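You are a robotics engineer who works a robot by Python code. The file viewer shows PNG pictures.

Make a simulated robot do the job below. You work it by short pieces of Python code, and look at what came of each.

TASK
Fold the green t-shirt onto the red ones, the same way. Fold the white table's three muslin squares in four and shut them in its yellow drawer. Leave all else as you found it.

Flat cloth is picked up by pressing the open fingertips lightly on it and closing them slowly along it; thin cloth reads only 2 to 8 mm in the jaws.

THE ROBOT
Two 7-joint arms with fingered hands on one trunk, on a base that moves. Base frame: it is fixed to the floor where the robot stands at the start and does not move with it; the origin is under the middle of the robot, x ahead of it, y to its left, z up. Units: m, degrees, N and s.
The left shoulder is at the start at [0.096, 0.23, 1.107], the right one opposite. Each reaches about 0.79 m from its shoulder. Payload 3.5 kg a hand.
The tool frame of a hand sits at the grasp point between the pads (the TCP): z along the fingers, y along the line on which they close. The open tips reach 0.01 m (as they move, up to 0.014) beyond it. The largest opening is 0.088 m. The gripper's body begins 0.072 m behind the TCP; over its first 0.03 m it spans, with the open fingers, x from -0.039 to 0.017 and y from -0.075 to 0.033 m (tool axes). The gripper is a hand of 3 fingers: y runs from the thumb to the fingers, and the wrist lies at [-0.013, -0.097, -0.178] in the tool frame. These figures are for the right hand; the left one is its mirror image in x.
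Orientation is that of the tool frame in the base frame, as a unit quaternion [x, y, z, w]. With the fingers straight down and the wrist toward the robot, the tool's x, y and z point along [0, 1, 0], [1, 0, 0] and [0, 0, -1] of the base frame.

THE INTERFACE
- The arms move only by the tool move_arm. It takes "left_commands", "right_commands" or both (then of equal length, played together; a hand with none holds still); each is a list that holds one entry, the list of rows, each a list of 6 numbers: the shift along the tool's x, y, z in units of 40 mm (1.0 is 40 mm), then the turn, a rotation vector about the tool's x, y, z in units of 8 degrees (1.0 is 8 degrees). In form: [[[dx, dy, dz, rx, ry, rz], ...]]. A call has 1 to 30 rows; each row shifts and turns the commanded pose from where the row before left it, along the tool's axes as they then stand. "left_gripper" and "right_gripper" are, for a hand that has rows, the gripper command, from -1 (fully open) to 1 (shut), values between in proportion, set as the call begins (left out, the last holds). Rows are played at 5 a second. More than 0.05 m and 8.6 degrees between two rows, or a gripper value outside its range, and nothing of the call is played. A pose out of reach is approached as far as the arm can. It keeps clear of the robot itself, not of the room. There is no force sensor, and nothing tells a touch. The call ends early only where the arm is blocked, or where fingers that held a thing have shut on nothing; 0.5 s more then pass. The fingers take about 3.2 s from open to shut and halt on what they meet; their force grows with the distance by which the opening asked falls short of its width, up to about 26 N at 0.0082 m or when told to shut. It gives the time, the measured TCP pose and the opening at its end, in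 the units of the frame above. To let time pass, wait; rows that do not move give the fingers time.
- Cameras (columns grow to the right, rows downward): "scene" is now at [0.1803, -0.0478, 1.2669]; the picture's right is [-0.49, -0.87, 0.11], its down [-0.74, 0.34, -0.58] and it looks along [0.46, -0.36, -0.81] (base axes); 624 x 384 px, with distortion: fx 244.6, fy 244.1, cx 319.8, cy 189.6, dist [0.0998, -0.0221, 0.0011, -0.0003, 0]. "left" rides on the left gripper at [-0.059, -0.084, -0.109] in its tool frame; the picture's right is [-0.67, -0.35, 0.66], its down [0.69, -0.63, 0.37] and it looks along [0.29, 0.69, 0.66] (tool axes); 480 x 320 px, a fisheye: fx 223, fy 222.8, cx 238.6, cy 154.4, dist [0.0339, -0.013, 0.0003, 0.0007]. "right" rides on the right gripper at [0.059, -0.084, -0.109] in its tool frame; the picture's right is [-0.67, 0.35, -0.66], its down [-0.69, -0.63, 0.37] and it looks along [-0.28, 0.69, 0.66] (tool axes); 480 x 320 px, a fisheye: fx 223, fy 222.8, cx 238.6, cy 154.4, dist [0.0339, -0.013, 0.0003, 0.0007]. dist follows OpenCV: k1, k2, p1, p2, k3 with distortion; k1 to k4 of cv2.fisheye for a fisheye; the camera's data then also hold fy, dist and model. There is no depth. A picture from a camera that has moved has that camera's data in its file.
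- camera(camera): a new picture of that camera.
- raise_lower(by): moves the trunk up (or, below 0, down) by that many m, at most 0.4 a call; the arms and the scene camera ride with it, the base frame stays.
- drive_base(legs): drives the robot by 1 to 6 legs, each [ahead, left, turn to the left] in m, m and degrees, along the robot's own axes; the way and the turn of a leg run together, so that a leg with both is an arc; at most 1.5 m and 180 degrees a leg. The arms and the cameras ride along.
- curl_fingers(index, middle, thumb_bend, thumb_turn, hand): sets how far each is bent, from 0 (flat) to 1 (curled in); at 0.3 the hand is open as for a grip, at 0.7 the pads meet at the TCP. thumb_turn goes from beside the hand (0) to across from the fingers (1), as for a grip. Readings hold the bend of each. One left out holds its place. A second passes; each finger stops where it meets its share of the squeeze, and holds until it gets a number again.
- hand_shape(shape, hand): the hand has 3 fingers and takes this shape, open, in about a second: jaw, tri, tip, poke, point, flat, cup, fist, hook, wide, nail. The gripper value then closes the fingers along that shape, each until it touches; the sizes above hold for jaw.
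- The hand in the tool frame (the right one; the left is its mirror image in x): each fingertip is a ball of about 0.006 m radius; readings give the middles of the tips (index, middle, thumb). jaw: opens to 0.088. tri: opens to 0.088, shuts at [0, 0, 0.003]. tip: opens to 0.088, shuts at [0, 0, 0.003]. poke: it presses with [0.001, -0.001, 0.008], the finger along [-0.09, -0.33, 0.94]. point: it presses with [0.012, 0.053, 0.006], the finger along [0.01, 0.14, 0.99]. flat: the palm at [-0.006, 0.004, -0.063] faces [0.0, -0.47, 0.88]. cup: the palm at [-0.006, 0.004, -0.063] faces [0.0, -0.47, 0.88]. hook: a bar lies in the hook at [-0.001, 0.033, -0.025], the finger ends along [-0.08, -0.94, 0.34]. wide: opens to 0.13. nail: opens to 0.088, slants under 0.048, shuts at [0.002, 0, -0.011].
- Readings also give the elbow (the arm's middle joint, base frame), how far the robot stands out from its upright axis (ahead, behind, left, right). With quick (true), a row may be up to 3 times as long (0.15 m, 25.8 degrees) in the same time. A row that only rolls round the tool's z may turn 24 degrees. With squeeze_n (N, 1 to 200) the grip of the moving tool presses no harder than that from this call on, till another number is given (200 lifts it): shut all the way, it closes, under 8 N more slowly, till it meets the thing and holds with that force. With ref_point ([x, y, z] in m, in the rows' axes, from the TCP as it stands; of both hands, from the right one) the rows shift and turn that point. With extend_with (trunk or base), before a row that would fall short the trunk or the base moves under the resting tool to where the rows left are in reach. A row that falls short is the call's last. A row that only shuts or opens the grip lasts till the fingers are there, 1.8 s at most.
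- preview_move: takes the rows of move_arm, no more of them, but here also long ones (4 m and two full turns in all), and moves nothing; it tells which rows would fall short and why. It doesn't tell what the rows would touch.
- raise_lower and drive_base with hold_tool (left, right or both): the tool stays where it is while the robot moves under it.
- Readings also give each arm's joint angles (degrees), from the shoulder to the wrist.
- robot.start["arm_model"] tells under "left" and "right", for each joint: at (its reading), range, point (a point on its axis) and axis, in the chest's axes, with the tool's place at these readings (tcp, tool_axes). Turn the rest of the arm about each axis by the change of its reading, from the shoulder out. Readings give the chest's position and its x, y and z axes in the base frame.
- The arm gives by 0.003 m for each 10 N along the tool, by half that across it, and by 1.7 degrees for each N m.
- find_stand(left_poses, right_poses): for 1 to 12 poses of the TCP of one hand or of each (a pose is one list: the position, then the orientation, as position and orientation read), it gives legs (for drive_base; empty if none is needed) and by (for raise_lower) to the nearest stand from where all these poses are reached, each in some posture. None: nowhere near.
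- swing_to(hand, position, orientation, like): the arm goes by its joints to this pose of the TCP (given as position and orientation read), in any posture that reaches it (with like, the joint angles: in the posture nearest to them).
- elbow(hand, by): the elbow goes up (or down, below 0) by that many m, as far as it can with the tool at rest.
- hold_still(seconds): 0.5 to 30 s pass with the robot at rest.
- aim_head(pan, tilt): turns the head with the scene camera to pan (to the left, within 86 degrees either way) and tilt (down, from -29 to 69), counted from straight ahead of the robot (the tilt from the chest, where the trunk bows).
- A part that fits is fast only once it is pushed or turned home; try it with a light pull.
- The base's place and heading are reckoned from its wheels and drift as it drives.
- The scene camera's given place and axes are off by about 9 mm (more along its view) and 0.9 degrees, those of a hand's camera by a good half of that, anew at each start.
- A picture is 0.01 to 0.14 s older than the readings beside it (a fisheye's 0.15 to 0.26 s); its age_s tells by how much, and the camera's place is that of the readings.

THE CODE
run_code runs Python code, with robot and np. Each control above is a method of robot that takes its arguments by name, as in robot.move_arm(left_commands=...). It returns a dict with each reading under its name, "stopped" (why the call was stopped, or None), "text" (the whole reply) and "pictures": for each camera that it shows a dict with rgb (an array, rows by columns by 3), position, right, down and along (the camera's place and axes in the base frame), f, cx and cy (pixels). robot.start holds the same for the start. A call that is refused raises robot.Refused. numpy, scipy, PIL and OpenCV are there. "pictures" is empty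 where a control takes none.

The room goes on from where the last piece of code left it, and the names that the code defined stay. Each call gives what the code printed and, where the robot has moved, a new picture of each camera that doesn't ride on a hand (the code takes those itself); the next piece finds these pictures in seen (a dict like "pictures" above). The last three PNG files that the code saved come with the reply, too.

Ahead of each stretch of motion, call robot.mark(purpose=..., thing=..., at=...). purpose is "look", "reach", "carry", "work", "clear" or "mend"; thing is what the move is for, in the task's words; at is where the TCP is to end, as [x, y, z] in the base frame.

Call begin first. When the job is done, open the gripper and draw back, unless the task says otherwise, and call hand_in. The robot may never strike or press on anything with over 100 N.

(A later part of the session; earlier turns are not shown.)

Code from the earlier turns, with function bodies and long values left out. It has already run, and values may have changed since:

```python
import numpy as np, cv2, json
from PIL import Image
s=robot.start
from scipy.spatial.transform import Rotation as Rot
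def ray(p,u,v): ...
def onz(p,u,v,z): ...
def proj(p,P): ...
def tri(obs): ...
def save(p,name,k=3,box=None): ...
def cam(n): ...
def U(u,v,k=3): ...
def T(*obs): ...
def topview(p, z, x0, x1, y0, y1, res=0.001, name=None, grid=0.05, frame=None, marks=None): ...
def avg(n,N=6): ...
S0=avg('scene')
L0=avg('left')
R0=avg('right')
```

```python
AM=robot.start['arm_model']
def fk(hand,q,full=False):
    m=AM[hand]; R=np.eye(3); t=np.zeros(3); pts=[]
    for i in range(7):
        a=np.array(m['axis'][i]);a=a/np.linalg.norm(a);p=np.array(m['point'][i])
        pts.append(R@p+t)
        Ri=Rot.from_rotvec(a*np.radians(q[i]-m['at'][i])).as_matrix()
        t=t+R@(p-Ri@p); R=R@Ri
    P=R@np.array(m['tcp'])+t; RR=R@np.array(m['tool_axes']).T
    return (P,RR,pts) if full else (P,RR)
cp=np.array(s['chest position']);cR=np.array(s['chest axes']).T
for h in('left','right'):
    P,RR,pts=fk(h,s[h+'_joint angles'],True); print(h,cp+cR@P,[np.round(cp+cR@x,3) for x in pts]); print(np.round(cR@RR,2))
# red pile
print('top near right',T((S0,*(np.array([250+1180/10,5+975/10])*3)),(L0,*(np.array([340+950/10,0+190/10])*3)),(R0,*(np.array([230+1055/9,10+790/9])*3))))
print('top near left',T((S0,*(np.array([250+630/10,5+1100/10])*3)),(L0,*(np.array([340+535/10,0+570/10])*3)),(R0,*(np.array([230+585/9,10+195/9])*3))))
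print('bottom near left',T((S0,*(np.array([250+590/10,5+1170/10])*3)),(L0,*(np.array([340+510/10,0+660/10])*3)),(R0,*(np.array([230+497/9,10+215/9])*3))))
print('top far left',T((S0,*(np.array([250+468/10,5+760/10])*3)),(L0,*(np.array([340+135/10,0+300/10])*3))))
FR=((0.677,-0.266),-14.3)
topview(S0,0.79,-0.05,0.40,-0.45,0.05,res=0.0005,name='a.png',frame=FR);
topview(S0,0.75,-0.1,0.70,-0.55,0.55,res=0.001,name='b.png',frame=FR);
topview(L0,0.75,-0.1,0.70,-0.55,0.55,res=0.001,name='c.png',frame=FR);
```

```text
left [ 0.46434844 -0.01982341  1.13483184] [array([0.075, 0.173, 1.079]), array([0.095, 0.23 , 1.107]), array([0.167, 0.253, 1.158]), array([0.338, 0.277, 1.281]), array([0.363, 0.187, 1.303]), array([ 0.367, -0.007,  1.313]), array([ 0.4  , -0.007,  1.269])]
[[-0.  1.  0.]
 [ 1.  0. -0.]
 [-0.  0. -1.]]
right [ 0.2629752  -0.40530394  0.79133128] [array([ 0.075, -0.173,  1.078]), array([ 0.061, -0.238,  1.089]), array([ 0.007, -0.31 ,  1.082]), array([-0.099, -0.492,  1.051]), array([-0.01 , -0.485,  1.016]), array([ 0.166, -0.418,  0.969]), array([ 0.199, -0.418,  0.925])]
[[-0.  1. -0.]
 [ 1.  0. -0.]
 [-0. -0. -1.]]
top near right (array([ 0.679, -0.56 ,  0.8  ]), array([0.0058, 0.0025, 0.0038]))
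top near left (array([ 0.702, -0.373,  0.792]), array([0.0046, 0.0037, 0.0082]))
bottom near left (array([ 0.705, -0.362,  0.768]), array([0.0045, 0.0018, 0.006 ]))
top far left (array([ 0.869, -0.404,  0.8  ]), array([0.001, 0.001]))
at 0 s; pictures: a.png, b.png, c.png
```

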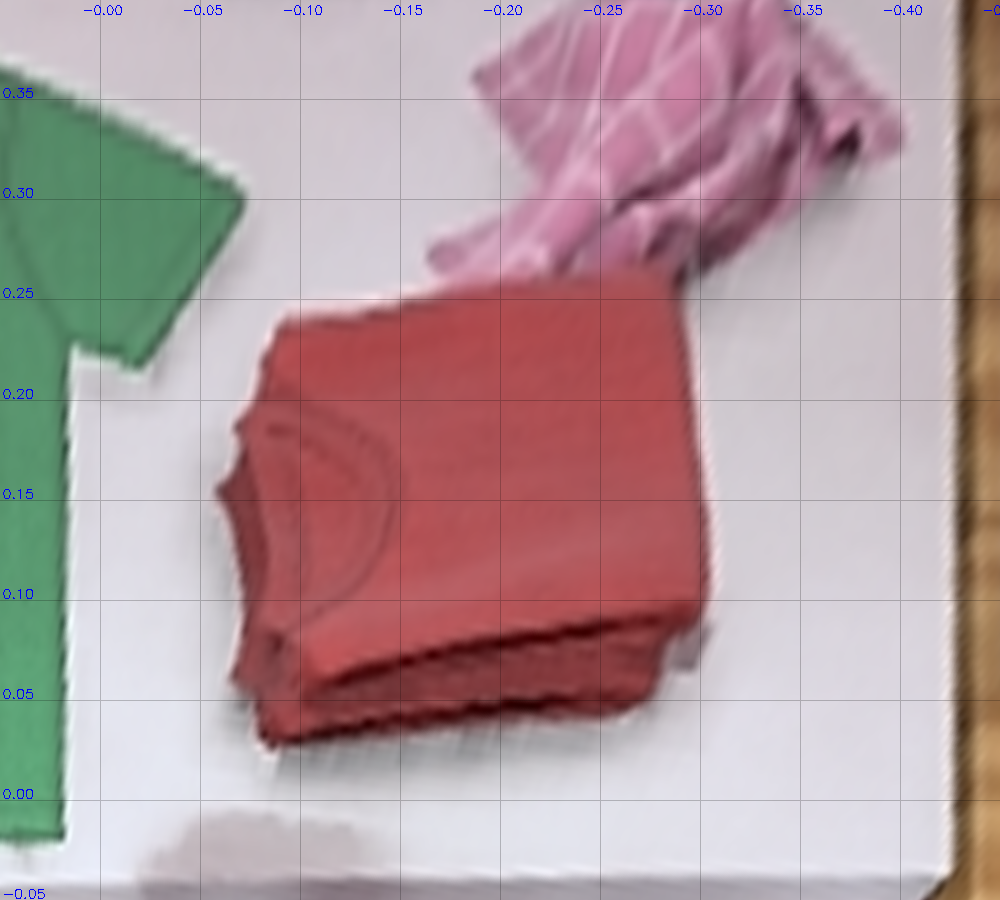

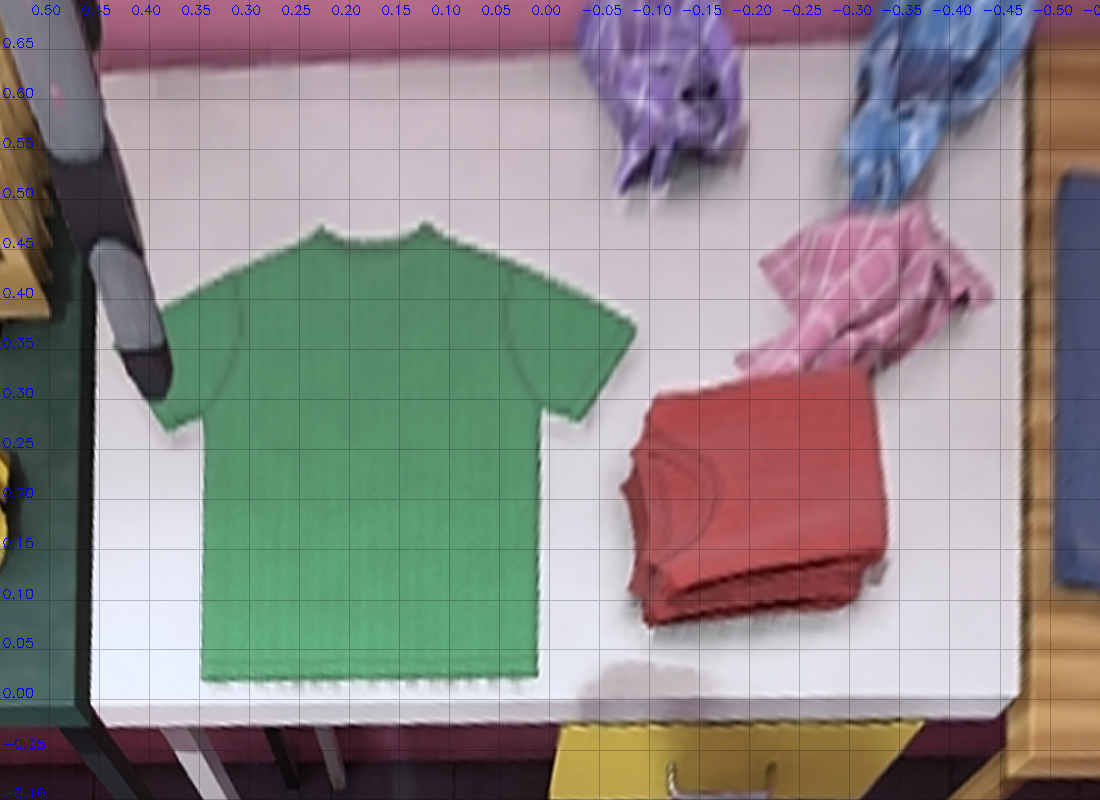

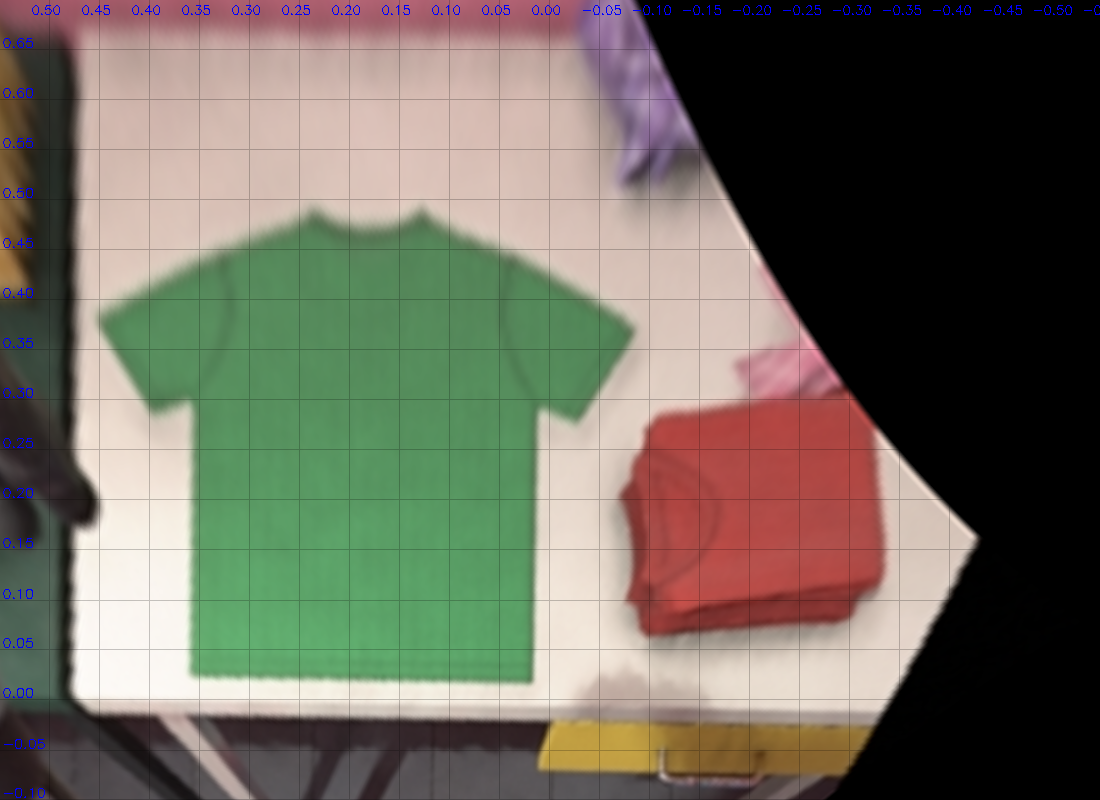

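```python
from scipy.optimize import least_squares
from scipy.spatial.transform import Slerp
R_DOWN=np.array([[0,1,0],[1,0,0],[0,0,-1.]])
def ori(yaw,pitch=0,roll=0):
    # yaw: heading of tool y (thumb->fingers). pitch>0: fingers point toward +tool y side (forward); roll about the closing line
    R=Rot.from_euler('z',yaw,degrees=True).as_matrix()@R_DOWN
    return R@Rot.from_euler('x',-pitch,degrees=True).as_matrix()@Rot.from_euler('y',roll,degrees=True).as_matrix()
def ik(hand,P,R,q0,st=None):
    st=st or last
    cp=np.array(st['chest position']);cR=np.array(st['chest axes']).T
    Pc=cR.T@(np.array(P)-cp);Rc=cR.T@R
    rg=np.array(AM[hand]['range'])
    q0=np.clip(q0,rg[:,0]+3.01,rg[:,1]-3.01)
    def f(q):
        p,r=fk(hand,q); return np.r_[(p-Pc)*100,Rot.from_matrix(r@Rc.T).as_rotvec()*20,(q-q0)*0.0015]
    o=least_squares(f,q0,bounds=(rg[:,0]+3,rg[:,1]-3),max_nfev=60)
    e=f(o.x); pts=fk(hand,o.x,True)[2]
    return o.x,np.linalg.norm(e[:3])/100,np.degrees(np.linalg.norm(e[3:6])/20),cp+cR@pts[3]
last=s
def pose(h,st=None):
    st=st or last
    return np.array(st[h+'_position']),Rot.from_quat(st[h+'_orientation']).as_matrix()
def torows(P0,R0_,poses):
    rows=[];P,R=np.array(P0),R0_
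    for p,r in poses:
        d=R.T@(np.array(p)-P); w=Rot.from_matrix(R.T@r).as_rotvec()
        rows.append([float(x) for x in np.r_[d/0.04,np.degrees(w)/8]]);P,R=np.array(p),r
    return rows
def prev(h,poses):
    P,R=pose(h)
    r=robot.preview_move(**{h+'_commands':[torows(P,R,poses)]}); return r['text']
print(ori(0,30).round(2))
print(prev('left',[((0.45,0.25,0.95),ori(-45)),((0.69,0.245,0.85),ori(-70)),((0.69,0.245,0.76),ori(-90)),((0.69,0.09,0.9),ori(-90)),((0.69,-0.07,0.77),ori(-90))]))
print(prev('right',[((0.35,-0.2,0.92),ori(45)),((0.37,0.14,0.85),ori(90)),((0.37,0.14,0.76),ori(90)),((0.37,0.03,0.77),ori(90))]))
for h,P,R in [('left',(0.69,0.245,0.76),ori(-90)),('left',(0.69,-0.07,0.77),ori(-90)),('left',(0.77,0.06,0.76),ori(0)),('left',(0.77,0.06,0.76),ori(0,20)),('right',(0.37,0.14,0.76),ori(90)),('right',(0.69,-0.245,0.76),ori(90))]:
    for q0 in (s['left_joint angles'],s['right_joint angles'],[20,40,0,80,0,0,0]):
        q,e,a,el=ik(h,P,R,np.array(q0,float)); print(h,P,q.round(0),round(e,3),round(a,1),el.round(2))
```

```text
[[ 0.    0.87  0.5 ]
 [ 1.    0.    0.  ]
 [ 0.    0.5  -0.87]]
left hand would fall short: row 3, 4, 5 (row 3: the arm is stretched; short by 0.075 m and 16.0 degrees; the last pose is in reach with the trunk moved by -0.1 m; with extend_with the robot looks for a place from which the rows are in reach)
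left fingertips at the last pose, as now bent (base frame): [[0.685, -0.118, 0.77], [0.699, -0.119, 0.769], [0.69, -0.019, 0.771]]
right hand would fall short: row 1, 2, 3, 4 (row 1: joint 1, 4 at its end (1 is at the shoulder); short by 0.236 m and 40.0 degrees; another posture of the arm reaches the last pose; with extend_with the robot looks for a place from which the rows are in reach)
right fingertips at the last pose, as now bent (base frame): [[0.364, 0.08, 0.769], [0.378, 0.081, 0.768], [0.369, -0.019, 0.77]]
left (0.69, 0.245, 0.76) [ 84.  31. -73.  11. 155. -89. -77.] 0.022 6.2 [0.39 0.29 1.02]
left (0.69, 0.245, 0.76) [ 82.  30. -57.  11. 140. -91. -75.] 0.022 6.2 [0.39 0.29 1.02]
left (0.69, 0.245, 0.76) [ 82.  30. -55.  11. 138. -91. -75.] 0.022 6.2 [0.39 0.29 1.02]
left (0.69, -0.07, 0.77) [ 93.   4. -85.  11. 151. -63. -62.] 0.035 9.2 [0.38 0.14 1.02]
left (0.69, -0.07, 0.77) [ 90.   3. -49.  11. 115. -67. -59.] 0.036 9.2 [0.38 0.14 1.02]
left (0.69, -0.07, 0.77) [ 91.   3. -65.  11. 131. -65. -60.] 0.035 9.2 [0.38 0.14 1.02]
left (0.77, 0.06, 0.76) [ 91.   7. -89.  11.  90. -43.  46.] 0.018 3.6 [0.38 0.16 1.01]
left (0.77, 0.06, 0.76) [ 89.   7. -65.  11.  68. -45.  45.] 0.018 3.6 [0.38 0.16 1.01]
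left (0.77, 0.06, 0.76) [ 88.   6. -48.  11.  52. -47.  43.] 0.018 3.6 [0.38 0.16 1.01]
left (0.77, 0.06, 0.76) [  93.   14. -111.   32.   53.  -33.   99.] 0.0 0.0 [0.39 0.19 1.02]
left (0.77, 0.06, 0.76) [ 75.   9. -41.  32.  14. -43.  67.] 0.0 0.0 [0.37 0.19 0.96]
left (0.77, 0.06, 0.76) [ 71.  -3.   5.  32. -15. -40.  43.] 0.0 0.0 [0.35 0.16 0.94]
right (0.37, 0.14, 0.76) [ 85.  22. -85.  99.  79. -50.  22.] 0.0 0.0 [ 0.39 -0.24  1.  ]
right (0.37, 0.14, 0.76) [ 48.   3. -46.  98.  72. -96.   9.] 0.0 0.0 [ 0.27 -0.2   0.84]
right (0.37, 0.14, 0.76) [ 59.  12. -58.  98.  76. -81.  14.] 0.0 0.0 [ 0.32 -0.23  0.88]
right (0.69, -0.245, 0.76) [ 84.  31. -74.  11. 156. -89. -77.] 0.022 6.2 [ 0.39 -0.29  1.02]
right (0.69, -0.245, 0.76) [ 82.  30. -57.  11. 140. -91. -75.] 0.022 6.2 [ 0.39 -0.29  1.02]
right (0.69, -0.245, 0.76) [ 82.  30. -55.  11. 138. -91. -75.] 0.022 6.2 [ 0.39 -0.29  1.02]
at 0 s; pictures: scene
```

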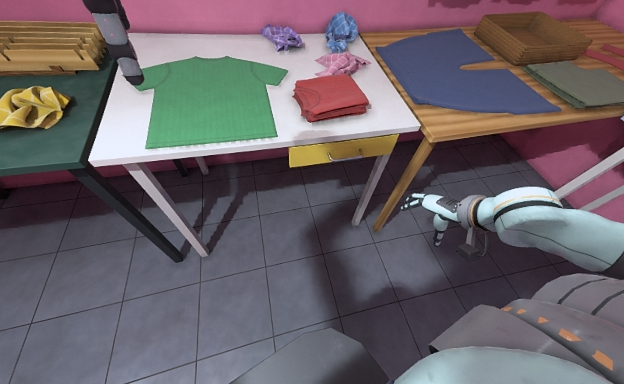

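```python
for u,v in [(1290,1035),(1440,912),(1520,925),(1560,897),(1690,825),(1180,1150),(1400,1040),(917,995),(995,985),(700,1145)]:
    print((u,v),[np.round(onz(S0,*U(u,v),z)[:2],2).tolist() for z in (1.1,0.9,0.75,0.6,0.45,0.3)])
def q_(R): return Rot.from_matrix(R).as_quat().tolist()
for x in (0.69,0.77,0.85,0.92):
    r=robot.find_stand(left_poses=[[x,0.1,0.76]+q_(ori(0))]); print(x,r['text'])
r=robot.find_stand(left_poses=[[0.69,0.245,0.76]+q_(ori(-90)),[0.69,-0.07,0.76]+q_(ori(-90))],right_poses=[[0.37,0.14,0.76]+q_(ori(90))]); print(r['text'])
```

```text
(1290, 1035) [[0.15, -0.13], [0.12, -0.22], [0.09, -0.29], [0.06, -0.36], [0.04, -0.43], [0.01, -0.5]]
(1440, 912) [[0.15, -0.17], [0.12, -0.32], [0.09, -0.44], [0.07, -0.55], [0.04, -0.66], [0.02, -0.77]]
(1520, 925) [[0.14, -0.19], [0.1, -0.35], [0.06, -0.48], [0.03, -0.6], [-0.0, -0.73], [-0.04, -0.85]]
(1560, 897) [[0.14, -0.2], [0.1, -0.38], [0.06, -0.52], [0.03, -0.66], [-0.01, -0.79], [-0.04, -0.93]]
(1690, 825) [[0.14, -0.24], [0.09, -0.48], [0.05, -0.66], [0.01, -0.83], [-0.03, -1.01], [-0.06, -1.18]]
(1180, 1150) [[0.15, -0.1], [0.11, -0.15], [0.08, -0.2], [0.05, -0.24], [0.03, -0.28], [-0.0, -0.33]]
(1400, 1040) [[0.14, -0.15], [0.09, -0.26], [0.06, -0.35], [0.02, -0.44], [-0.01, -0.53], [-0.05, -0.61]]
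(917, 995) [[0.19, -0.07], [0.2, -0.09], [0.21, -0.1], [0.22, -0.12], [0.23, -0.13], [0.24, -0.15]]
(995, 985) [[0.19, -0.08], [0.19, -0.12], [0.2, -0.15], [0.2, -0.17], [0.21, -0.2], [0.21, -0.23]]
(700, 1145) [[0.19, -0.02], [0.2, 0.01], [0.21, 0.03], [0.22, 0.05], [0.23, 0.07], [0.24, 0.09]]
0.69 legs: []
by: -0.1
0.77 legs: [[0.075, 0.0, 0.0]]
by: -0.1
0.85 legs: [[0.15, 0.0, 0.0]]
by: -0.1
0.92 legs: [[0.225, 0.0, 0.0]]
by: -0.1
legs: [[0.225, 0.0, 0.0]]
by: 0.0
at 0 s; pictures: scene
```

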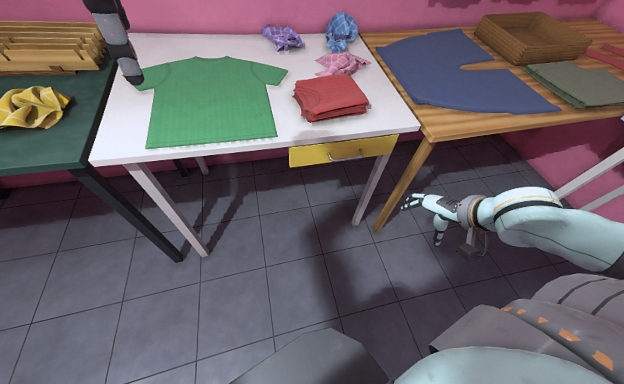

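```python
from scipy.interpolate import PchipInterpolator, CubicSpline
CMD={h:pose(h) for h in('left','right')}
LOG=[]
def dense(P0,R0_,wps,n=200,smooth=True):
    Ps=[np.array(P0,float)]+[np.array(w[0],float) for w in wps]
    Rs=[R0_]
    for w in wps: Rs.append(w[1] if (len(w)>1 and w[1] is not None) else Rs[-1])
    d=[max(np.linalg.norm(Ps[i+1]-Ps[i])/0.045,np.degrees(Rot.from_matrix(Rs[i].T@Rs[i+1]).magnitude())/8,1e-3) for i in range(len(wps))]
    t=np.r_[0,np.cumsum(d)];t/=t[-1]
    if smooth and len(Ps)>2: f=PchipInterpolator(t,np.array(Ps))
    else: f=lambda x:np.stack([np.interp(x,t,np.array(Ps)[:,i]) for i in range(3)],-1)
    sl=Slerp(t,Rot.from_matrix(np.array(Rs)))
    x=np.linspace(0,1,n);P=f(x);R=sl(x)
    return x,P,R,f,sl
def plan(h,wps,v=0.04,w=7.5,n=None,start=None,smooth=True):
    P0,R0_=start or CMD[h]
    x,P,R,f,sl=dense(P0,R0_,wps,smooth=smooth)
    ds=np.maximum(np.linalg.norm(np.diff(P,axis=0),axis=1)/v,np.degrees((R[:-1].inv()*R[1:]).magnitude())/w)+1e-9
    S=np.r_[0,np.cumsum(ds)]
    if n is None: n=max(1,int(np.ceil(S[-1]-1e-6)))
    xs=np.clip(np.interp(np.arange(1,n+1)/n*S[-1],S,x),0,1)
    return [(p,r) for p,r in zip(f(xs),sl(xs).as_matrix())]
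def plan2(L,R,**k):
    n=max(len(plan('left',L,**k)),len(plan('right',R,**k)))
    return plan('left',L,n=n,**k),plan('right',R,n=n,**k)
def G(wd): return float(np.clip(1-2*wd/0.088,-1,1))
def rep(r,hs=('left','right')):
    for h in hs:
        P,R=pose(h,r);e=(P-CMD[h][0])*1000;a=np.degrees(Rot.from_matrix(R@CMD[h][1].T).magnitude())
        print(h,'tbl',np.round(toT(P),4),'err mm',e.round(1),'deg %.1f'%a,'w',r[h+'_width'],'q',np.round(r[h+'_joint angles']).astype(int).tolist())
    if r['stopped']: print('STOPPED',r['stopped'])
def toT(P):
    o,hd=FR;c,s_=np.cos(np.radians(hd)),np.sin(np.radians(hd));d=np.array(P[:2])-o
    return np.array([c*d[0]+s_*d[1],-s_*d[0]+c*d[1],P[2]])
def B(X,Y,z):
    o,hd=FR;c,s_=np.cos(np.radians(hd)),np.sin(np.radians(hd))
    return np.array([o[0]+c*X-s_*Y,o[1]+s_*X+c*Y,z])
def O(yaw,pitch=0,roll=0): return ori(yaw+FR[1],pitch,roll)
def sync(hs=('left','right')):
    for h in hs: CMD[h]=pose(h)
def pv(L=None,R=None):
    k={}
    if L: k['left_commands']=[torows(*CMD['left'],L)[:30]]
    if R: k['right_commands']=[torows(*CMD['right'],R)[:30]]
    t=robot.preview_move(**k)['text']
    print('\n'.join(x for x in t.split('\n') if 'fingertips' not in x)); return 'fall short' not in t
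def run(L=None,R=None,gl=None,gr=None,quiet=False,**kw):
    global last
    n=max(len(L or []),len(R or []))
    if L: L=list(L)+[L[-1]]*(n-len(L))
    if R: R=list(R)+[R[-1]]*(n-len(R))
    for i in range(0,n,30):
        k=dict(kw)
        for h,ps,g in(('left',L,gl),('right',R,gr)):
            if ps:
                k[h+'_commands']=[torows(*CMD[h],ps[i:i+30])]
                if g is not None and i==0: k[h+'_gripper']=g
        r=robot.move_arm(**k); last=r; LOG.append({a:b for a,b in r.items() if a!='pictures'})
        for h,ps in(('left',L),('right',R)):
            if ps: CMD[h]=ps[i:i+30][-1]
        if r['stopped'] or 'short' in r['text']:
            print(r['text']); rep(r); sync([h for h,ps in(('left',L),('right',R)) if ps]); raise RuntimeError('move ended early')
    if not quiet: rep(r,[h for h,ps in(('left',L),('right',R)) if ps])
    return r
def mark(p,t,at): robot.mark(purpose=p,thing=t,at=[float(x) for x in at])
Lp,Rp=plan2([((0.47,0.34,0.96),ori(-45))],[((0.36,-0.40,0.87),ori(10)),((0.42,-0.27,0.96),ori(45))])
print(len(Lp)); pv(Lp,Rp)
def simq(h,ps,q=None):
    q=np.array(last[h+'_joint angles']) if q is None else q
    for p,r in ps:
        q,e,a,el=ik(h,p,r,q)
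    print(h,q.round(0),round(e,4),el.round(2)); return q
simq('left',Lp);simq('right',Rp)
```

```text
11
every row is in reach
left [ 71. 107. -60. 114. 134. -55. -10.] 0.0 [0.15 0.52 1.17]
right [-52. 112.  66. 125. 121. -49.   8.] 0.0 [ 0.13 -0.52  1.19]
at 0 s; pictures: scene
```

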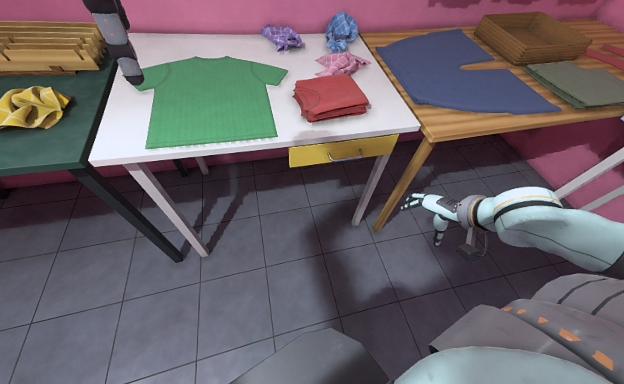

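```python
for q0 in ([20,50,-20,110,90,-60,0],[40,70,-50,110,100,-60,0],[60,90,-60,110,120,-50,0],[0,40,0,110,60,-80,0]):
    q,e,a,el=ik('right',(0.42,-0.27,0.96),ori(45),np.array(q0,float)); print('ready',q.round(0),round(e,3),el.round(2))
    st=((0.42,-0.27,0.96),ori(45))
    for w in [((0.31,0.14,0.76),ori(90)),((0.31,0.03,0.8),ori(90)),((0.63,-0.245,0.76),ori(90)),((0.63,0.07,0.78),ori(90,-20)),((0.71,-0.06,0.76),ori(0)),((0.31,-0.06,0.8),ori(0))]:
        q=simq('right',plan('right',[w],start=st),q); st=w
```

```text
ready [ 25.  90.   1. 129. 117. -74.  23.] 0.0 [ 0.15 -0.54  1.09]
right [ 56.  13. -64. 108.  70. -84.  25.] 0.0 [ 0.31 -0.24  0.87]
right [ 54.  33. -57. 129.  81. -87.  27.] 0.0 [ 0.31 -0.34  0.89]
right [  70.   37.  -34.   35.  123. -100.  -58.] 0.0 [ 0.36 -0.34  0.98]
right [ 96.  -3. -69.  11. 118. -79. -39.] 0.0153 [ 0.36 -0.1   1.04]
right [ 90.   1. -26.   5.  37. -54.  42.] 0.0172 [ 0.38 -0.14  1.03]
right [  58.   32.  -74.  141.   89. -161.  169.] 0.0189 [ 0.32 -0.33  0.9 ]
ready [ 52. 108. -36. 131. 120. -51.  11.] 0.0 [ 0.14 -0.52  1.17]
right [ 67.  17. -73. 109.  70. -72.  30.] 0.0 [ 0.34 -0.24  0.91]
right [ 65.  39. -68. 129.  78. -73.  30.] 0.0 [ 0.34 -0.35  0.95]
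right [ 73.  40. -48.  36. 134. -95. -61.] 0.0 [ 0.36 -0.35  0.99]
right [ 97.  -2. -77.  11. 126. -78. -40.] 0.0153 [ 0.36 -0.1   1.04]
right [  93.    2. -118.    5.  126.  -50.   42.] 0.0172 [ 0.37 -0.14  1.  ]
right [  58.   32.  -74.  141.   89. -161.  169.] 0.0189 [ 0.32 -0.33  0.9 ]
ready [ 67. 109. -52. 132. 120. -50.  11.] 0.0 [ 0.14 -0.52  1.18]
right [ 73.  19. -78. 109.  70. -66.  33.] 0.0 [ 0.36 -0.24  0.94]
right [ 72.  41. -74. 129.  76. -66.  32.] 0.0 [ 0.35 -0.35  0.98]
right [ 74.  41. -55.  36. 140. -92. -63.] 0.0 [ 0.36 -0.35  1.  ]
right [ 98.  -2. -82.  11. 131. -77. -40.] 0.0153 [ 0.36 -0.1   1.04]
right [  94.    1. -144.    5.  153.  -49.   41.] 0.0172 [ 0.37 -0.14  1.  ]
right [  58.   32.  -74.  141.   89. -161.  169.] 0.0189 [ 0.32 -0.33  0.9 ]
ready [ 26.  79.   6. 130. 117. -88.  29.] 0.0 [ 0.16 -0.53  1.03]
right [ 52.  10. -60. 108.  70. -89.  23.] 0.0 [ 0.29 -0.23  0.85]
right [ 50.  30. -53. 129.  82. -93.  26.] 0.0 [ 0.29 -0.33  0.87]
right [  69.   35.  -28.   35.  119. -103.  -57.] 0.0 [ 0.36 -0.34  0.97]
right [ 96.  -3. -67.  11. 116. -79. -39.] 0.0153 [ 0.36 -0.1   1.04]
right [ 90.   1. -24.   5.  35. -54.  41.] 0.0172 [ 0.38 -0.14  1.03]
right [  58.   32.  -74.  141.   89. -161.  169.] 0.0189 [ 0.32 -0.33  0.9 ]
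at 0 s; pictures: none, as the robot has not moved
```

```python
def ik(hand,P,R,q0,st=None):
    st=st or last
    cp=np.array(st['chest position']);cR=np.array(st['chest axes']).T
    Pc=cR.T@(np.array(P)-cp);Rc=cR.T@R
    rg=np.array(AM[hand]['range']);rg[3,0]=11
    q0=np.clip(q0,rg[:,0]+3.01,rg[:,1]-3.01)
    def f(q):
        p,r=fk(hand,q); return np.r_[(p-Pc)*100,Rot.from_matrix(r@Rc.T).as_rotvec()*20,(q-q0)*0.0015]
    o=least_squares(f,q0,bounds=(rg[:,0]+3,rg[:,1]-3),max_nfev=60)
    e=f(o.x); pts=fk(hand,o.x,True)[2]
    return o.x,np.linalg.norm(e[:3])/100,np.degrees(np.linalg.norm(e[3:6])/20),cp+cR@pts[3]
pv(None,[((0.36,-0.40,0.87),ori(10)),((0.42,-0.27,0.96),ori(45)),((0.30,0.14,0.82),ori(85)),((0.30,0.14,0.76),ori(85)),((0.30,0.03,0.78),ori(85,20))])
pv(None,[((0.45,-0.36,0.82),ori(0)),((0.5,-0.25,0.88),ori(20)),((0.30,0.14,0.82),ori(85)),((0.30,0.14,0.76),ori(85)),((0.30,0.03,0.78),ori(85,20))])
for yaw,x in((-90,0.605),(-75,0.605),(-75,0.625),(-60,0.625)):
    print(yaw,x);pv([((0.47,0.34,0.96),ori(-45)),((x,0.245,0.76),ori(yaw)),((x,0.09,0.89),ori(yaw,-10)),((x,-0.06,0.78),ori(yaw,-20))])
```

```text
right hand would fall short: row 3, 4, 5 (row 3: joint 1, 2 at its end (1 is at the shoulder); short by 0.227 m and 20.0 degrees; another posture of the arm reaches the last pose; with extend_with the robot looks for a place from which the rows are in reach)
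every row is in reach
-90 0.605
every row is in reach
-75 0.605
every row is in reach
-75 0.625
left hand would fall short: row 4 (row 4: the arm is stretched; short by 0.019 m and 1.0 degrees; the last pose is in reach with the trunk moved by -0.1 m; with extend_with the robot looks for a place from which the rows are in reach)
-60 0.625
left hand would fall short: row 4 (row 4: the arm is stretched; short by 0.006 m and 0.0 degrees; the last pose is in reach with the trunk moved by -0.1 m; with extend_with the robot looks for a place from which the rows are in reach)
at 0 s; pictures: scene
```

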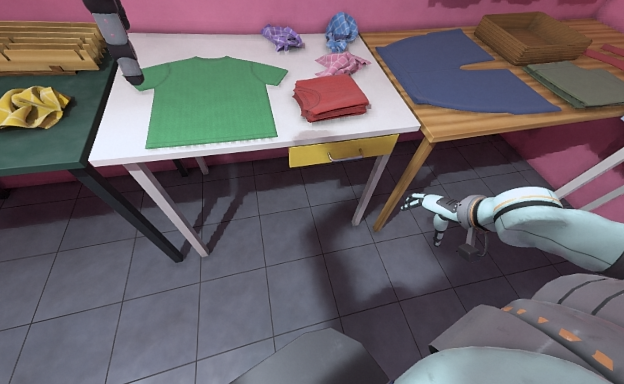

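```python
Lp,Rp=plan2([((0.47,0.33,0.93),ori(-60))],[((0.45,-0.36,0.82),ori(0)),((0.46,-0.28,0.89),ori(25))],v=0.035)
if pv(Lp,Rp+[((0.30,0.14,0.82),ori(85))]*0):
    mark('reach','green t-shirt',(0.47,0.33,0.93))
    r=run(Lp,Rp,gl=G(0.042),gr=G(0.042))
    print(r['text'])
```

```text
every row is in reach
left tbl [-0.3484  0.5276  0.931 ] err mm [-0.3  1.3  1. ] deg 0.4 w 0.0411 q [58, 101, -48, 110, 141, -60, -27]
right tbl [-0.2071 -0.0665  0.892 ] err mm [-0.1  0.7  2. ] deg 0.3 w 0.0414 q [30, 84, -14, 129, 90, -72, 48]
clock: 3.5
left_position: [0.4697, 0.3313, 0.931]
left_orientation: [0.965, 0.261, 0.003, 0.0]
left_width: 0.0411
left_shape: jaw
left_bend: [0.51, 0.51, 0.52, 1.0]
left_fingertips: [[-0.0053, 0.0267, 0.0024], [0.0088, 0.0271, 0.0027], [0.0005, -0.0269, 0.0028]]
left_joint angles: [57.5, 101.4, -47.6, 110.4, 140.7, -60.2, -26.6]
left_elbow: [0.162, 0.525, 1.147]
right_position: [0.4599, -0.2793, 0.892]
right_orientation: [0.539, 0.842, -0.001, 0.0]
right_width: 0.0414
right_shape: jaw
right_bend: [0.51, 0.51, 0.52, 1.0]
right_fingertips: [[0.0046, 0.0272, 0.0035], [-0.0083, 0.0268, 0.0019], [-0.0007, -0.0275, 0.002]]
right_joint angles: [29.7, 83.9, -14.5, 129.3, 89.8, -72.2, 48.3]
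right_elbow: [0.167, -0.529, 1.05]
left joints allow a turn about the tool's z of: [50.0, -120.0]
right joints allow a turn about the tool's z of: [70.0, -110.0]
trunk travel left (down, up): [-0.167, 0.288]
robot x, y, heading: [-0.0012, 0.0004, -0.2]
stands out: [0.52, 0.23, 0.6, 0.6]
chest position: [0.0386, 0.0002, 1.0861]
chest axes: [[0.9757, 0.0, -0.2192], [-0.0001, 1.0, -0.0002], [0.2192, 0.0002, 0.9757]]
head pan, tilt: [-30.0, 43.4]
at 4 s; pictures: scene
```

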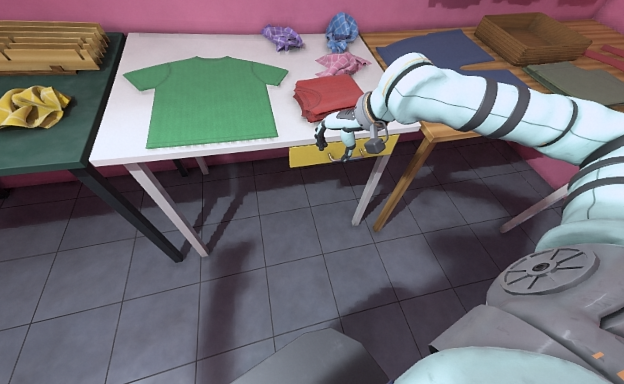

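```python
def drive_to(X,Y,hd=0,**k):
    global last
    x,y,h=last['robot x, y, heading']; tgt=B(X,Y,0)[:2]; th=FR[1]+hd-h
    d=tgt-np.array([x,y]); a=np.radians(h+th/2)
    sc=np.sinc(np.radians(th)/2/np.pi)
    leg=[float((np.cos(a)*d[0]+np.sin(a)*d[1])/sc),float((-np.sin(a)*d[0]+np.cos(a)*d[1])/sc),float(th)]
    r=robot.drive_base(legs=[leg],**k); last=r; sync()
    x,y,h=r['robot x, y, heading']; print('leg',np.round(leg,3),'stand',toT([x,y,0]).round(3),round(h-FR[1],1),r['stopped'])
    return r
mark('look','green t-shirt',CMD['left'][0])
r=robot.aim_head(pan=0,tilt=48)
mark('reach','green t-shirt',B(0.21,0.49,0.93))
r=drive_to(-0.26,0.16)
print(r['text'])
```

```text
leg [ 4.69e-01  1.20e-02 -1.41e+01] stand [-0.252  0.159  0.   ] 0.2 None
clock: 8.1
left_position: [1.0094, 0.1576, 0.9305]
left_orientation: [0.99, 0.139, 0.001, 0.0]
left_width: 0.0411
left_shape: jaw
left_bend: [0.51, 0.51, 0.52, 1.0]
left_fingertips: [[-0.0053, 0.0267, 0.0024], [0.0088, 0.0271, 0.0027], [0.0005, -0.0269, 0.0028]]
left_joint angles: [57.6, 101.3, -47.7, 110.3, 140.8, -60.6, -26.4]
left_elbow: [0.759, 0.421, 1.147]
right_position: [0.8499, -0.4317, 0.8909]
right_orientation: [0.639, 0.769, -0.001, 0.0]
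right_width: 0.0414
right_shape: jaw
right_bend: [0.51, 0.51, 0.52, 1.0]
right_fingertips: [[0.0046, 0.0272, 0.0035], [-0.0083, 0.0268, 0.0019], [-0.0007, -0.0275, 0.002]]
right_joint angles: [29.8, 83.7, -14.6, 129.3, 89.7, -72.3, 48.4]
right_elbow: [0.504, -0.602, 1.049]
trunk travel left (down, up): [-0.167, 0.288]
robot x, y, heading: [0.4718, -0.0493, -14.1]
stands out: [0.52, 0.25, 0.6, 0.6]
chest position: [0.5103, -0.0574, 1.086]
chest axes: [[0.9454, -0.2401, -0.2203], [0.246, 0.9693, -0.0003], [0.2136, -0.0539, 0.9754]]
head pan, tilt: [0.1, 48.0]
at 8 s; pictures: scene
```

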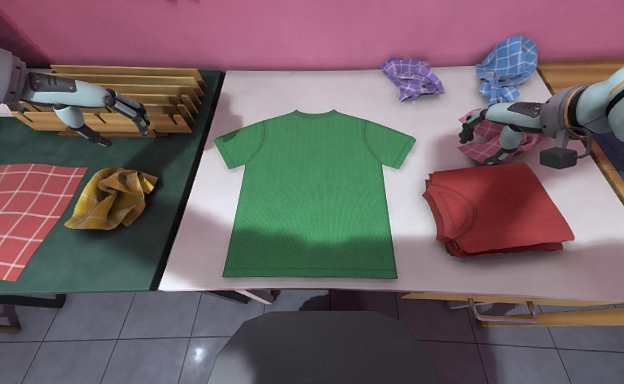

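```python
S1=avg('scene');L1=avg('left');R1=avg('right');st1=last
save(S1,'a.png');save(L1,'b.png');save(R1,'c.png')
print(S1['position'],toT(S1['position']))
```

```text
[ 0.6546 -0.0939  1.258 ] [-0.06421448  0.16123483  1.258     ]
at 8 s; pictures: a.png, b.png, c.png
```

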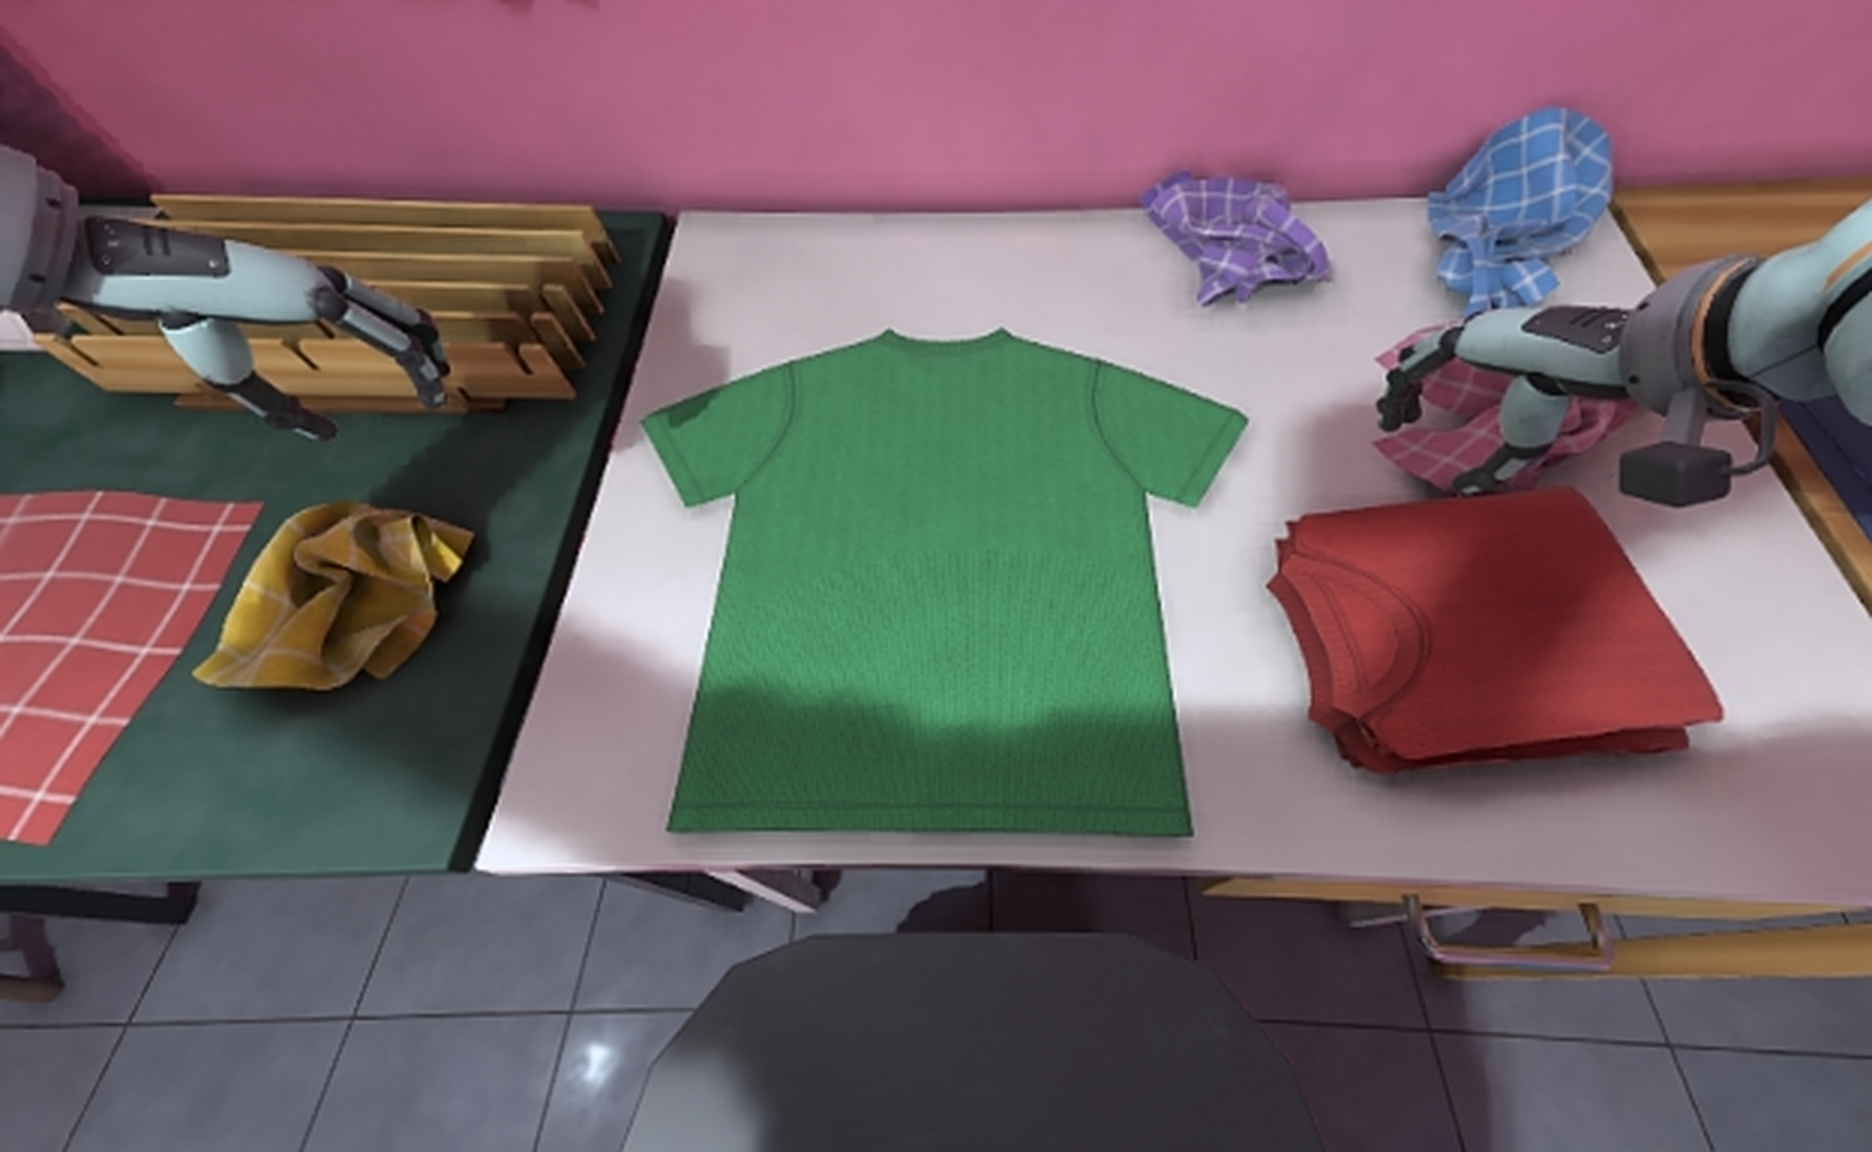

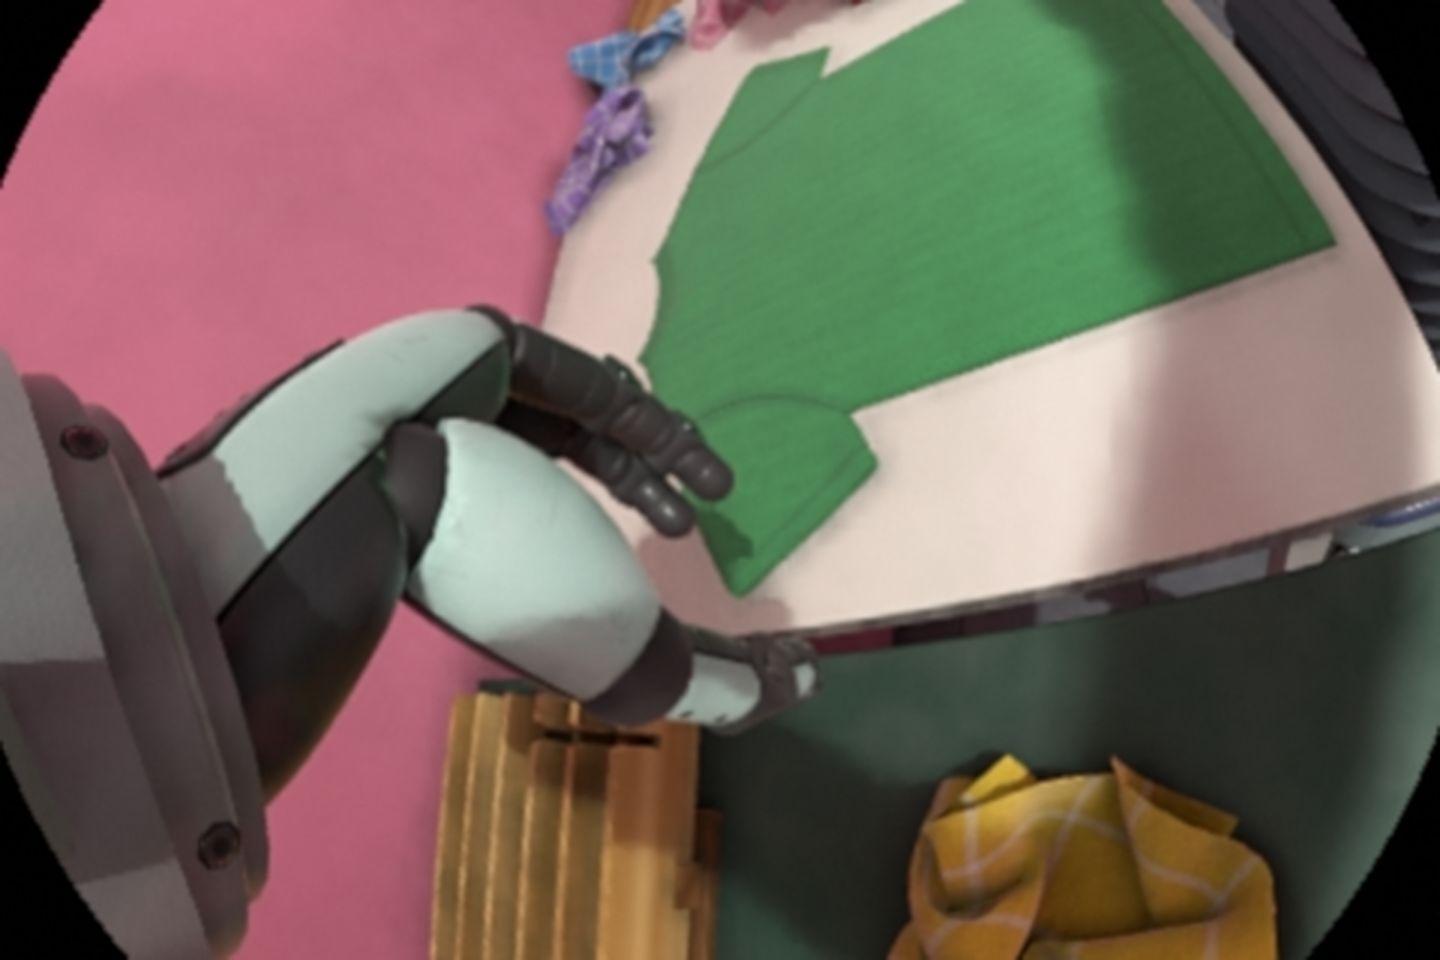

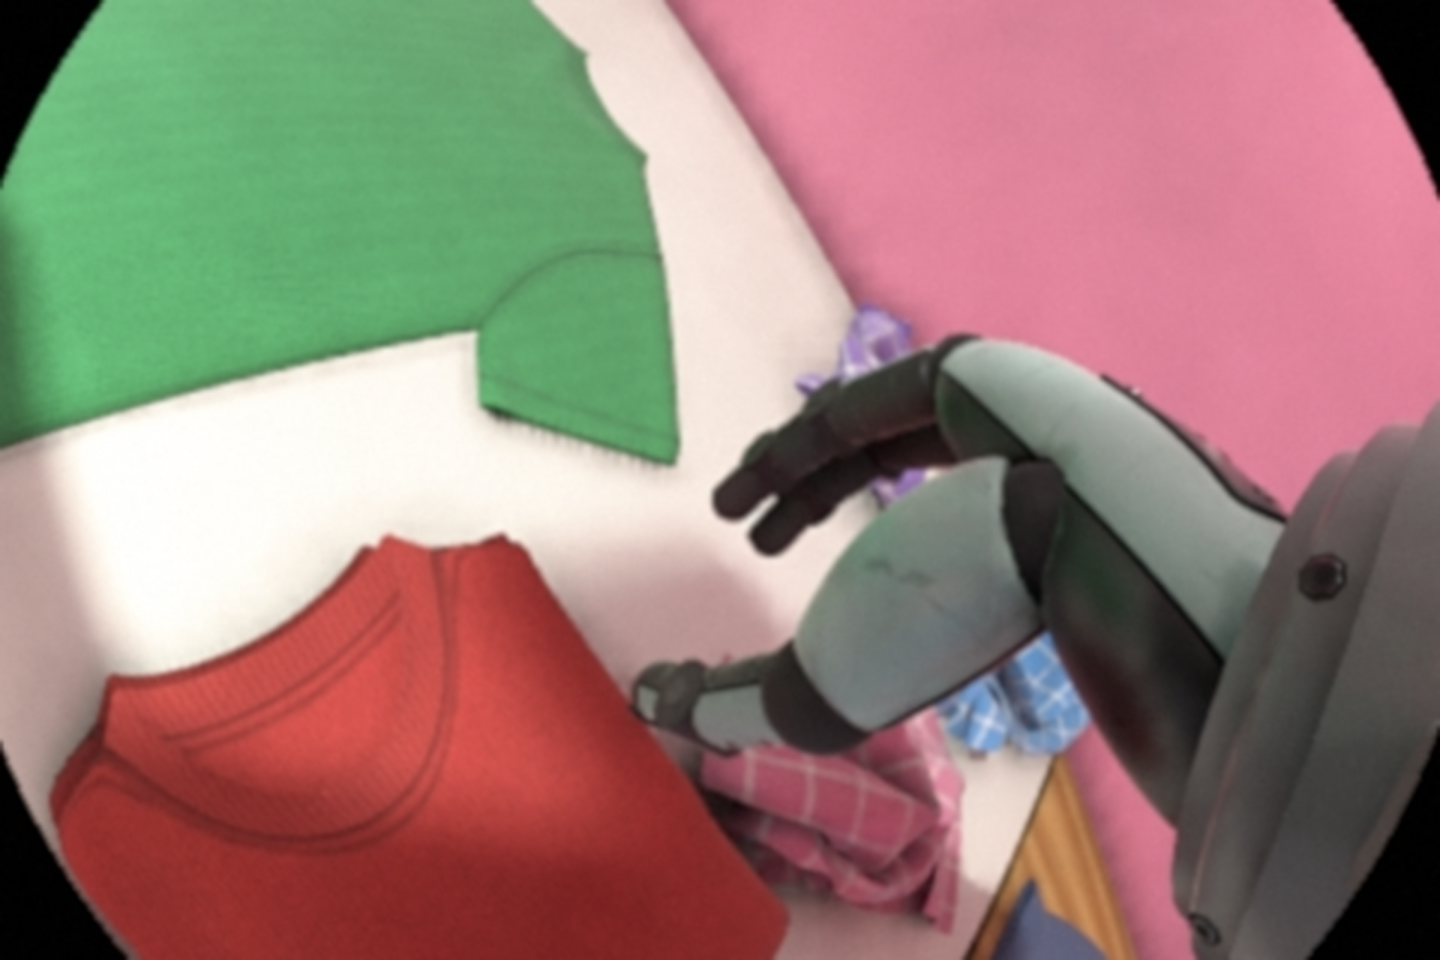

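```python
CAL={n:np.zeros(6) for n in('scene','left','right')}
def corr(p,n,c=None):
    c=CAL[n] if c is None else c
    M=np.array([p['right'],p['down'],p['along']]).T
    u_,_,vt=np.linalg.svd(M);M=u_@vt
    M2=M@Rot.from_rotvec(c[3:]).as_matrix()
    q=dict(p);q['position']=np.array(p['position'])+M@c[:3];q['right'],q['down'],q['along']=M2.T;return q
def tipsW(h,st):
    P,R=pose(h,st);return np.array(st[h+'_fingertips'])@R.T+P
OBS=[] # (camname,pic,pointname or xyz,u,v,sigma)
def add(n,p,d,k=3,sg=0.6):
    for key,(u,v) in d.items(): OBS.append((n,p,key,)+U(u,v,k)+(sg,))
add('scene',S1,dict(hemL=(667,831),hemR=(1193,836),apL=(735,493),apR=(1148,491),clL=(686,507),clR=(1198,508),ctL=(641,420),ctR=(1249,420),nL=(888,328),nR=(1003,327),sR=(1100,360)))
add('left',L1,dict(hemL=(1337,243),apL=(851,413),clL=(878,464),ctL=(741,598),nL=(638,361),nR=(652,262),apR=(822,79),clR=(831,46),ctR=(751,68)))
add('right',R1,dict(apR=(478,330),clR=(481,405),ctR=(677,465),nR=(648,157),nL=(587,54),sR=(661,257)))
tl,tr=tipsW('left',st1),tipsW('right',st1)
for n,p,X,uv,sg in [('left',L1,tl[0],(712,478),1.5),('left',L1,tl[1],(674,514),1.5),('right',R1,tr[0],(733,501),1.5),('right',R1,tr[1],(768,537),1.5),('scene',S1,tl[2],(326,430),1.2),('scene',S1,tl[0],(432,394),1.2),('scene',S1,tr[0],(1387,420),1.2),('scene',S1,tr[2],(1463,486),1.2)]:
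    print(n,(proj(p,X)[0]+.5)*3-.5,uv); OBS.append((n,p,X)+U(*uv)+(sg,))
def BA(zfix=None,planar=()):
    keys=sorted({o[2] for o in OBS if isinstance(o[2],str)})
    X0=[]
    for k in keys:
        o=[o for o in OBS if isinstance(o[2],str) and o[2]==k][0]; X0.append(onz(o[1],o[3],o[4],0.755))
    names=['scene','left','right']
    def f(x):
        r=[];Xs=dict(zip(keys,x[19:].reshape(-1,3)))
        for n,p,k,u,v,sg in OBS:
            i=names.index(n);X=Xs[k] if isinstance(k,str) else k
            r+=list((proj(corr(p,n,x[6*i:6*i+6]),X)[0]-(u,v))/sg)
        r+=list(x[:3]/np.array([.005,.005,.008]))+list(x[3:6]/np.radians(.55))
        for i in(1,2): r+=list(x[6*i:6*i+3]/.0032)+list(x[6*i+3:6*i+6]/np.radians(.32))
        r+=[(Xs[k][2]-x[18])/0.0015 for k in keys if k in planar]
        if zfix: r.append((x[18]-zfix)/0.001)
        return np.array(r)
    o=least_squares(f,np.r_[np.zeros(18),0.755,np.ravel(X0)],x_scale=0.01)
    for i,n in enumerate(names): CAL[n]=o.x[6*i:6*i+6]; print(n,(CAL[n][:3]*1000).round(1),np.degrees(CAL[n][3:]).round(2))
    print('z',o.x[18],'rms',np.sqrt(np.mean(o.fun**2)))
    return dict(zip(keys,o.x[19:].reshape(-1,3)))
PL=('hemL','hemR','apL','apR','clL','clR','ctL','ctR','nL','nR','sR')
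PT=BA(planar=PL)
for k,v in PT.items(): print(k,toT(v).round(4))
```

```text
left [710.54870514 491.35997152] (712, 478)
left [673.8472964  527.83670592] (674, 514)
right [725.92065817 498.88359811] (733, 501)
right [763.59765457 531.94819129] (768, 537)
scene [302.25016326 433.95579896] (326, 430)
scene [414.66901394 404.33732067] (432, 394)
scene [1387.68432139  446.78777769] (1387, 420)
scene [1462.52244807  508.83885431] (1463, 486)
scene [-0.8  6.8 -6.7] [-0.37 -0.48  0.72]
left [-0.2  2.5 -1.3] [-0.23  0.09  0.1 ]
right [-1.7 -0.2 -4.1] [0.2  0.05 0.24]
z 0.7651216483575429 rms 0.5497315772168022
apL [0.2748 0.3507 0.7649]
apR [0.2707 0.0149 0.7645]
clL [0.2608 0.3866 0.7656]
clR [ 0.2537 -0.0212  0.7668]
ctL [0.3501 0.4405 0.7646]
ctR [ 0.343  -0.0777  0.7659]
hemL [0.0132 0.3541 0.765 ]
hemR [0.0067 0.022  0.7651]
nL [0.4595 0.2334 0.7639]
nR [0.458  0.1263 0.7643]
sR [0.4134 0.0415 0.7658]
at 8 s; pictures: none, as the robot has not moved
```

```python
def look(n,N=3): return corr(avg(n,N),n)
def top(p,z,x0,x1,y0,y1,res=0.0006,name='t.png',**k): return topview(p,z,x0,x1,y0,y1,res=res,name=name,frame=FR,**k)
def px(p,u,v,z,k=3): return toT(onz(p,*U(u,v,k),z)).round(4)
gL=(0.338,0.403);gR=(0.040,0.328)
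Lp,Rp=plan2([(B(0.32,0.42,0.84),O(-70)),(B(*gL,0.787),O(-70))],[(B(0.10,0.18,0.86),O(75)),(B(0.045,0.315,0.815),O(95)),(B(*gR,0.787),O(95))],v=0.035)
if pv(Lp,Rp):
    mark('reach','green t-shirt',B(*gL,0.773))
    run(Lp,Rp,gl=G(0.032),gr=G(0.032))
    L2=look('left');R2=look('right');st2=last
    save(L2,'a.png');save(R2,'b.png')
    print(last['left_fingertips'],last['right_fingertips'])
```

```text
every row is in reach
left tbl [0.3373 0.4038 0.7873] err mm [-0.5  1.   0.3] deg 0.1 w 0.0311 q [64, 60, -54, 77, 124, -67, -34]
right tbl [0.0385 0.3286 0.7868] err mm [-1.3  0.9 -0.2] deg 0.3 w 0.0329 q [64, 9, -66, 108, 75, -84, 28]
[[-0.0052, 0.022, 0.004], [0.0086, 0.0217, 0.004], [-0.0003, -0.0236, 0.0032]] [[0.0048, 0.0218, 0.0029], [-0.0084, 0.0223, 0.0036], [-0.0005, -0.0227, 0.0019]]
at 12 s; pictures: scene, a.png, b.png
```

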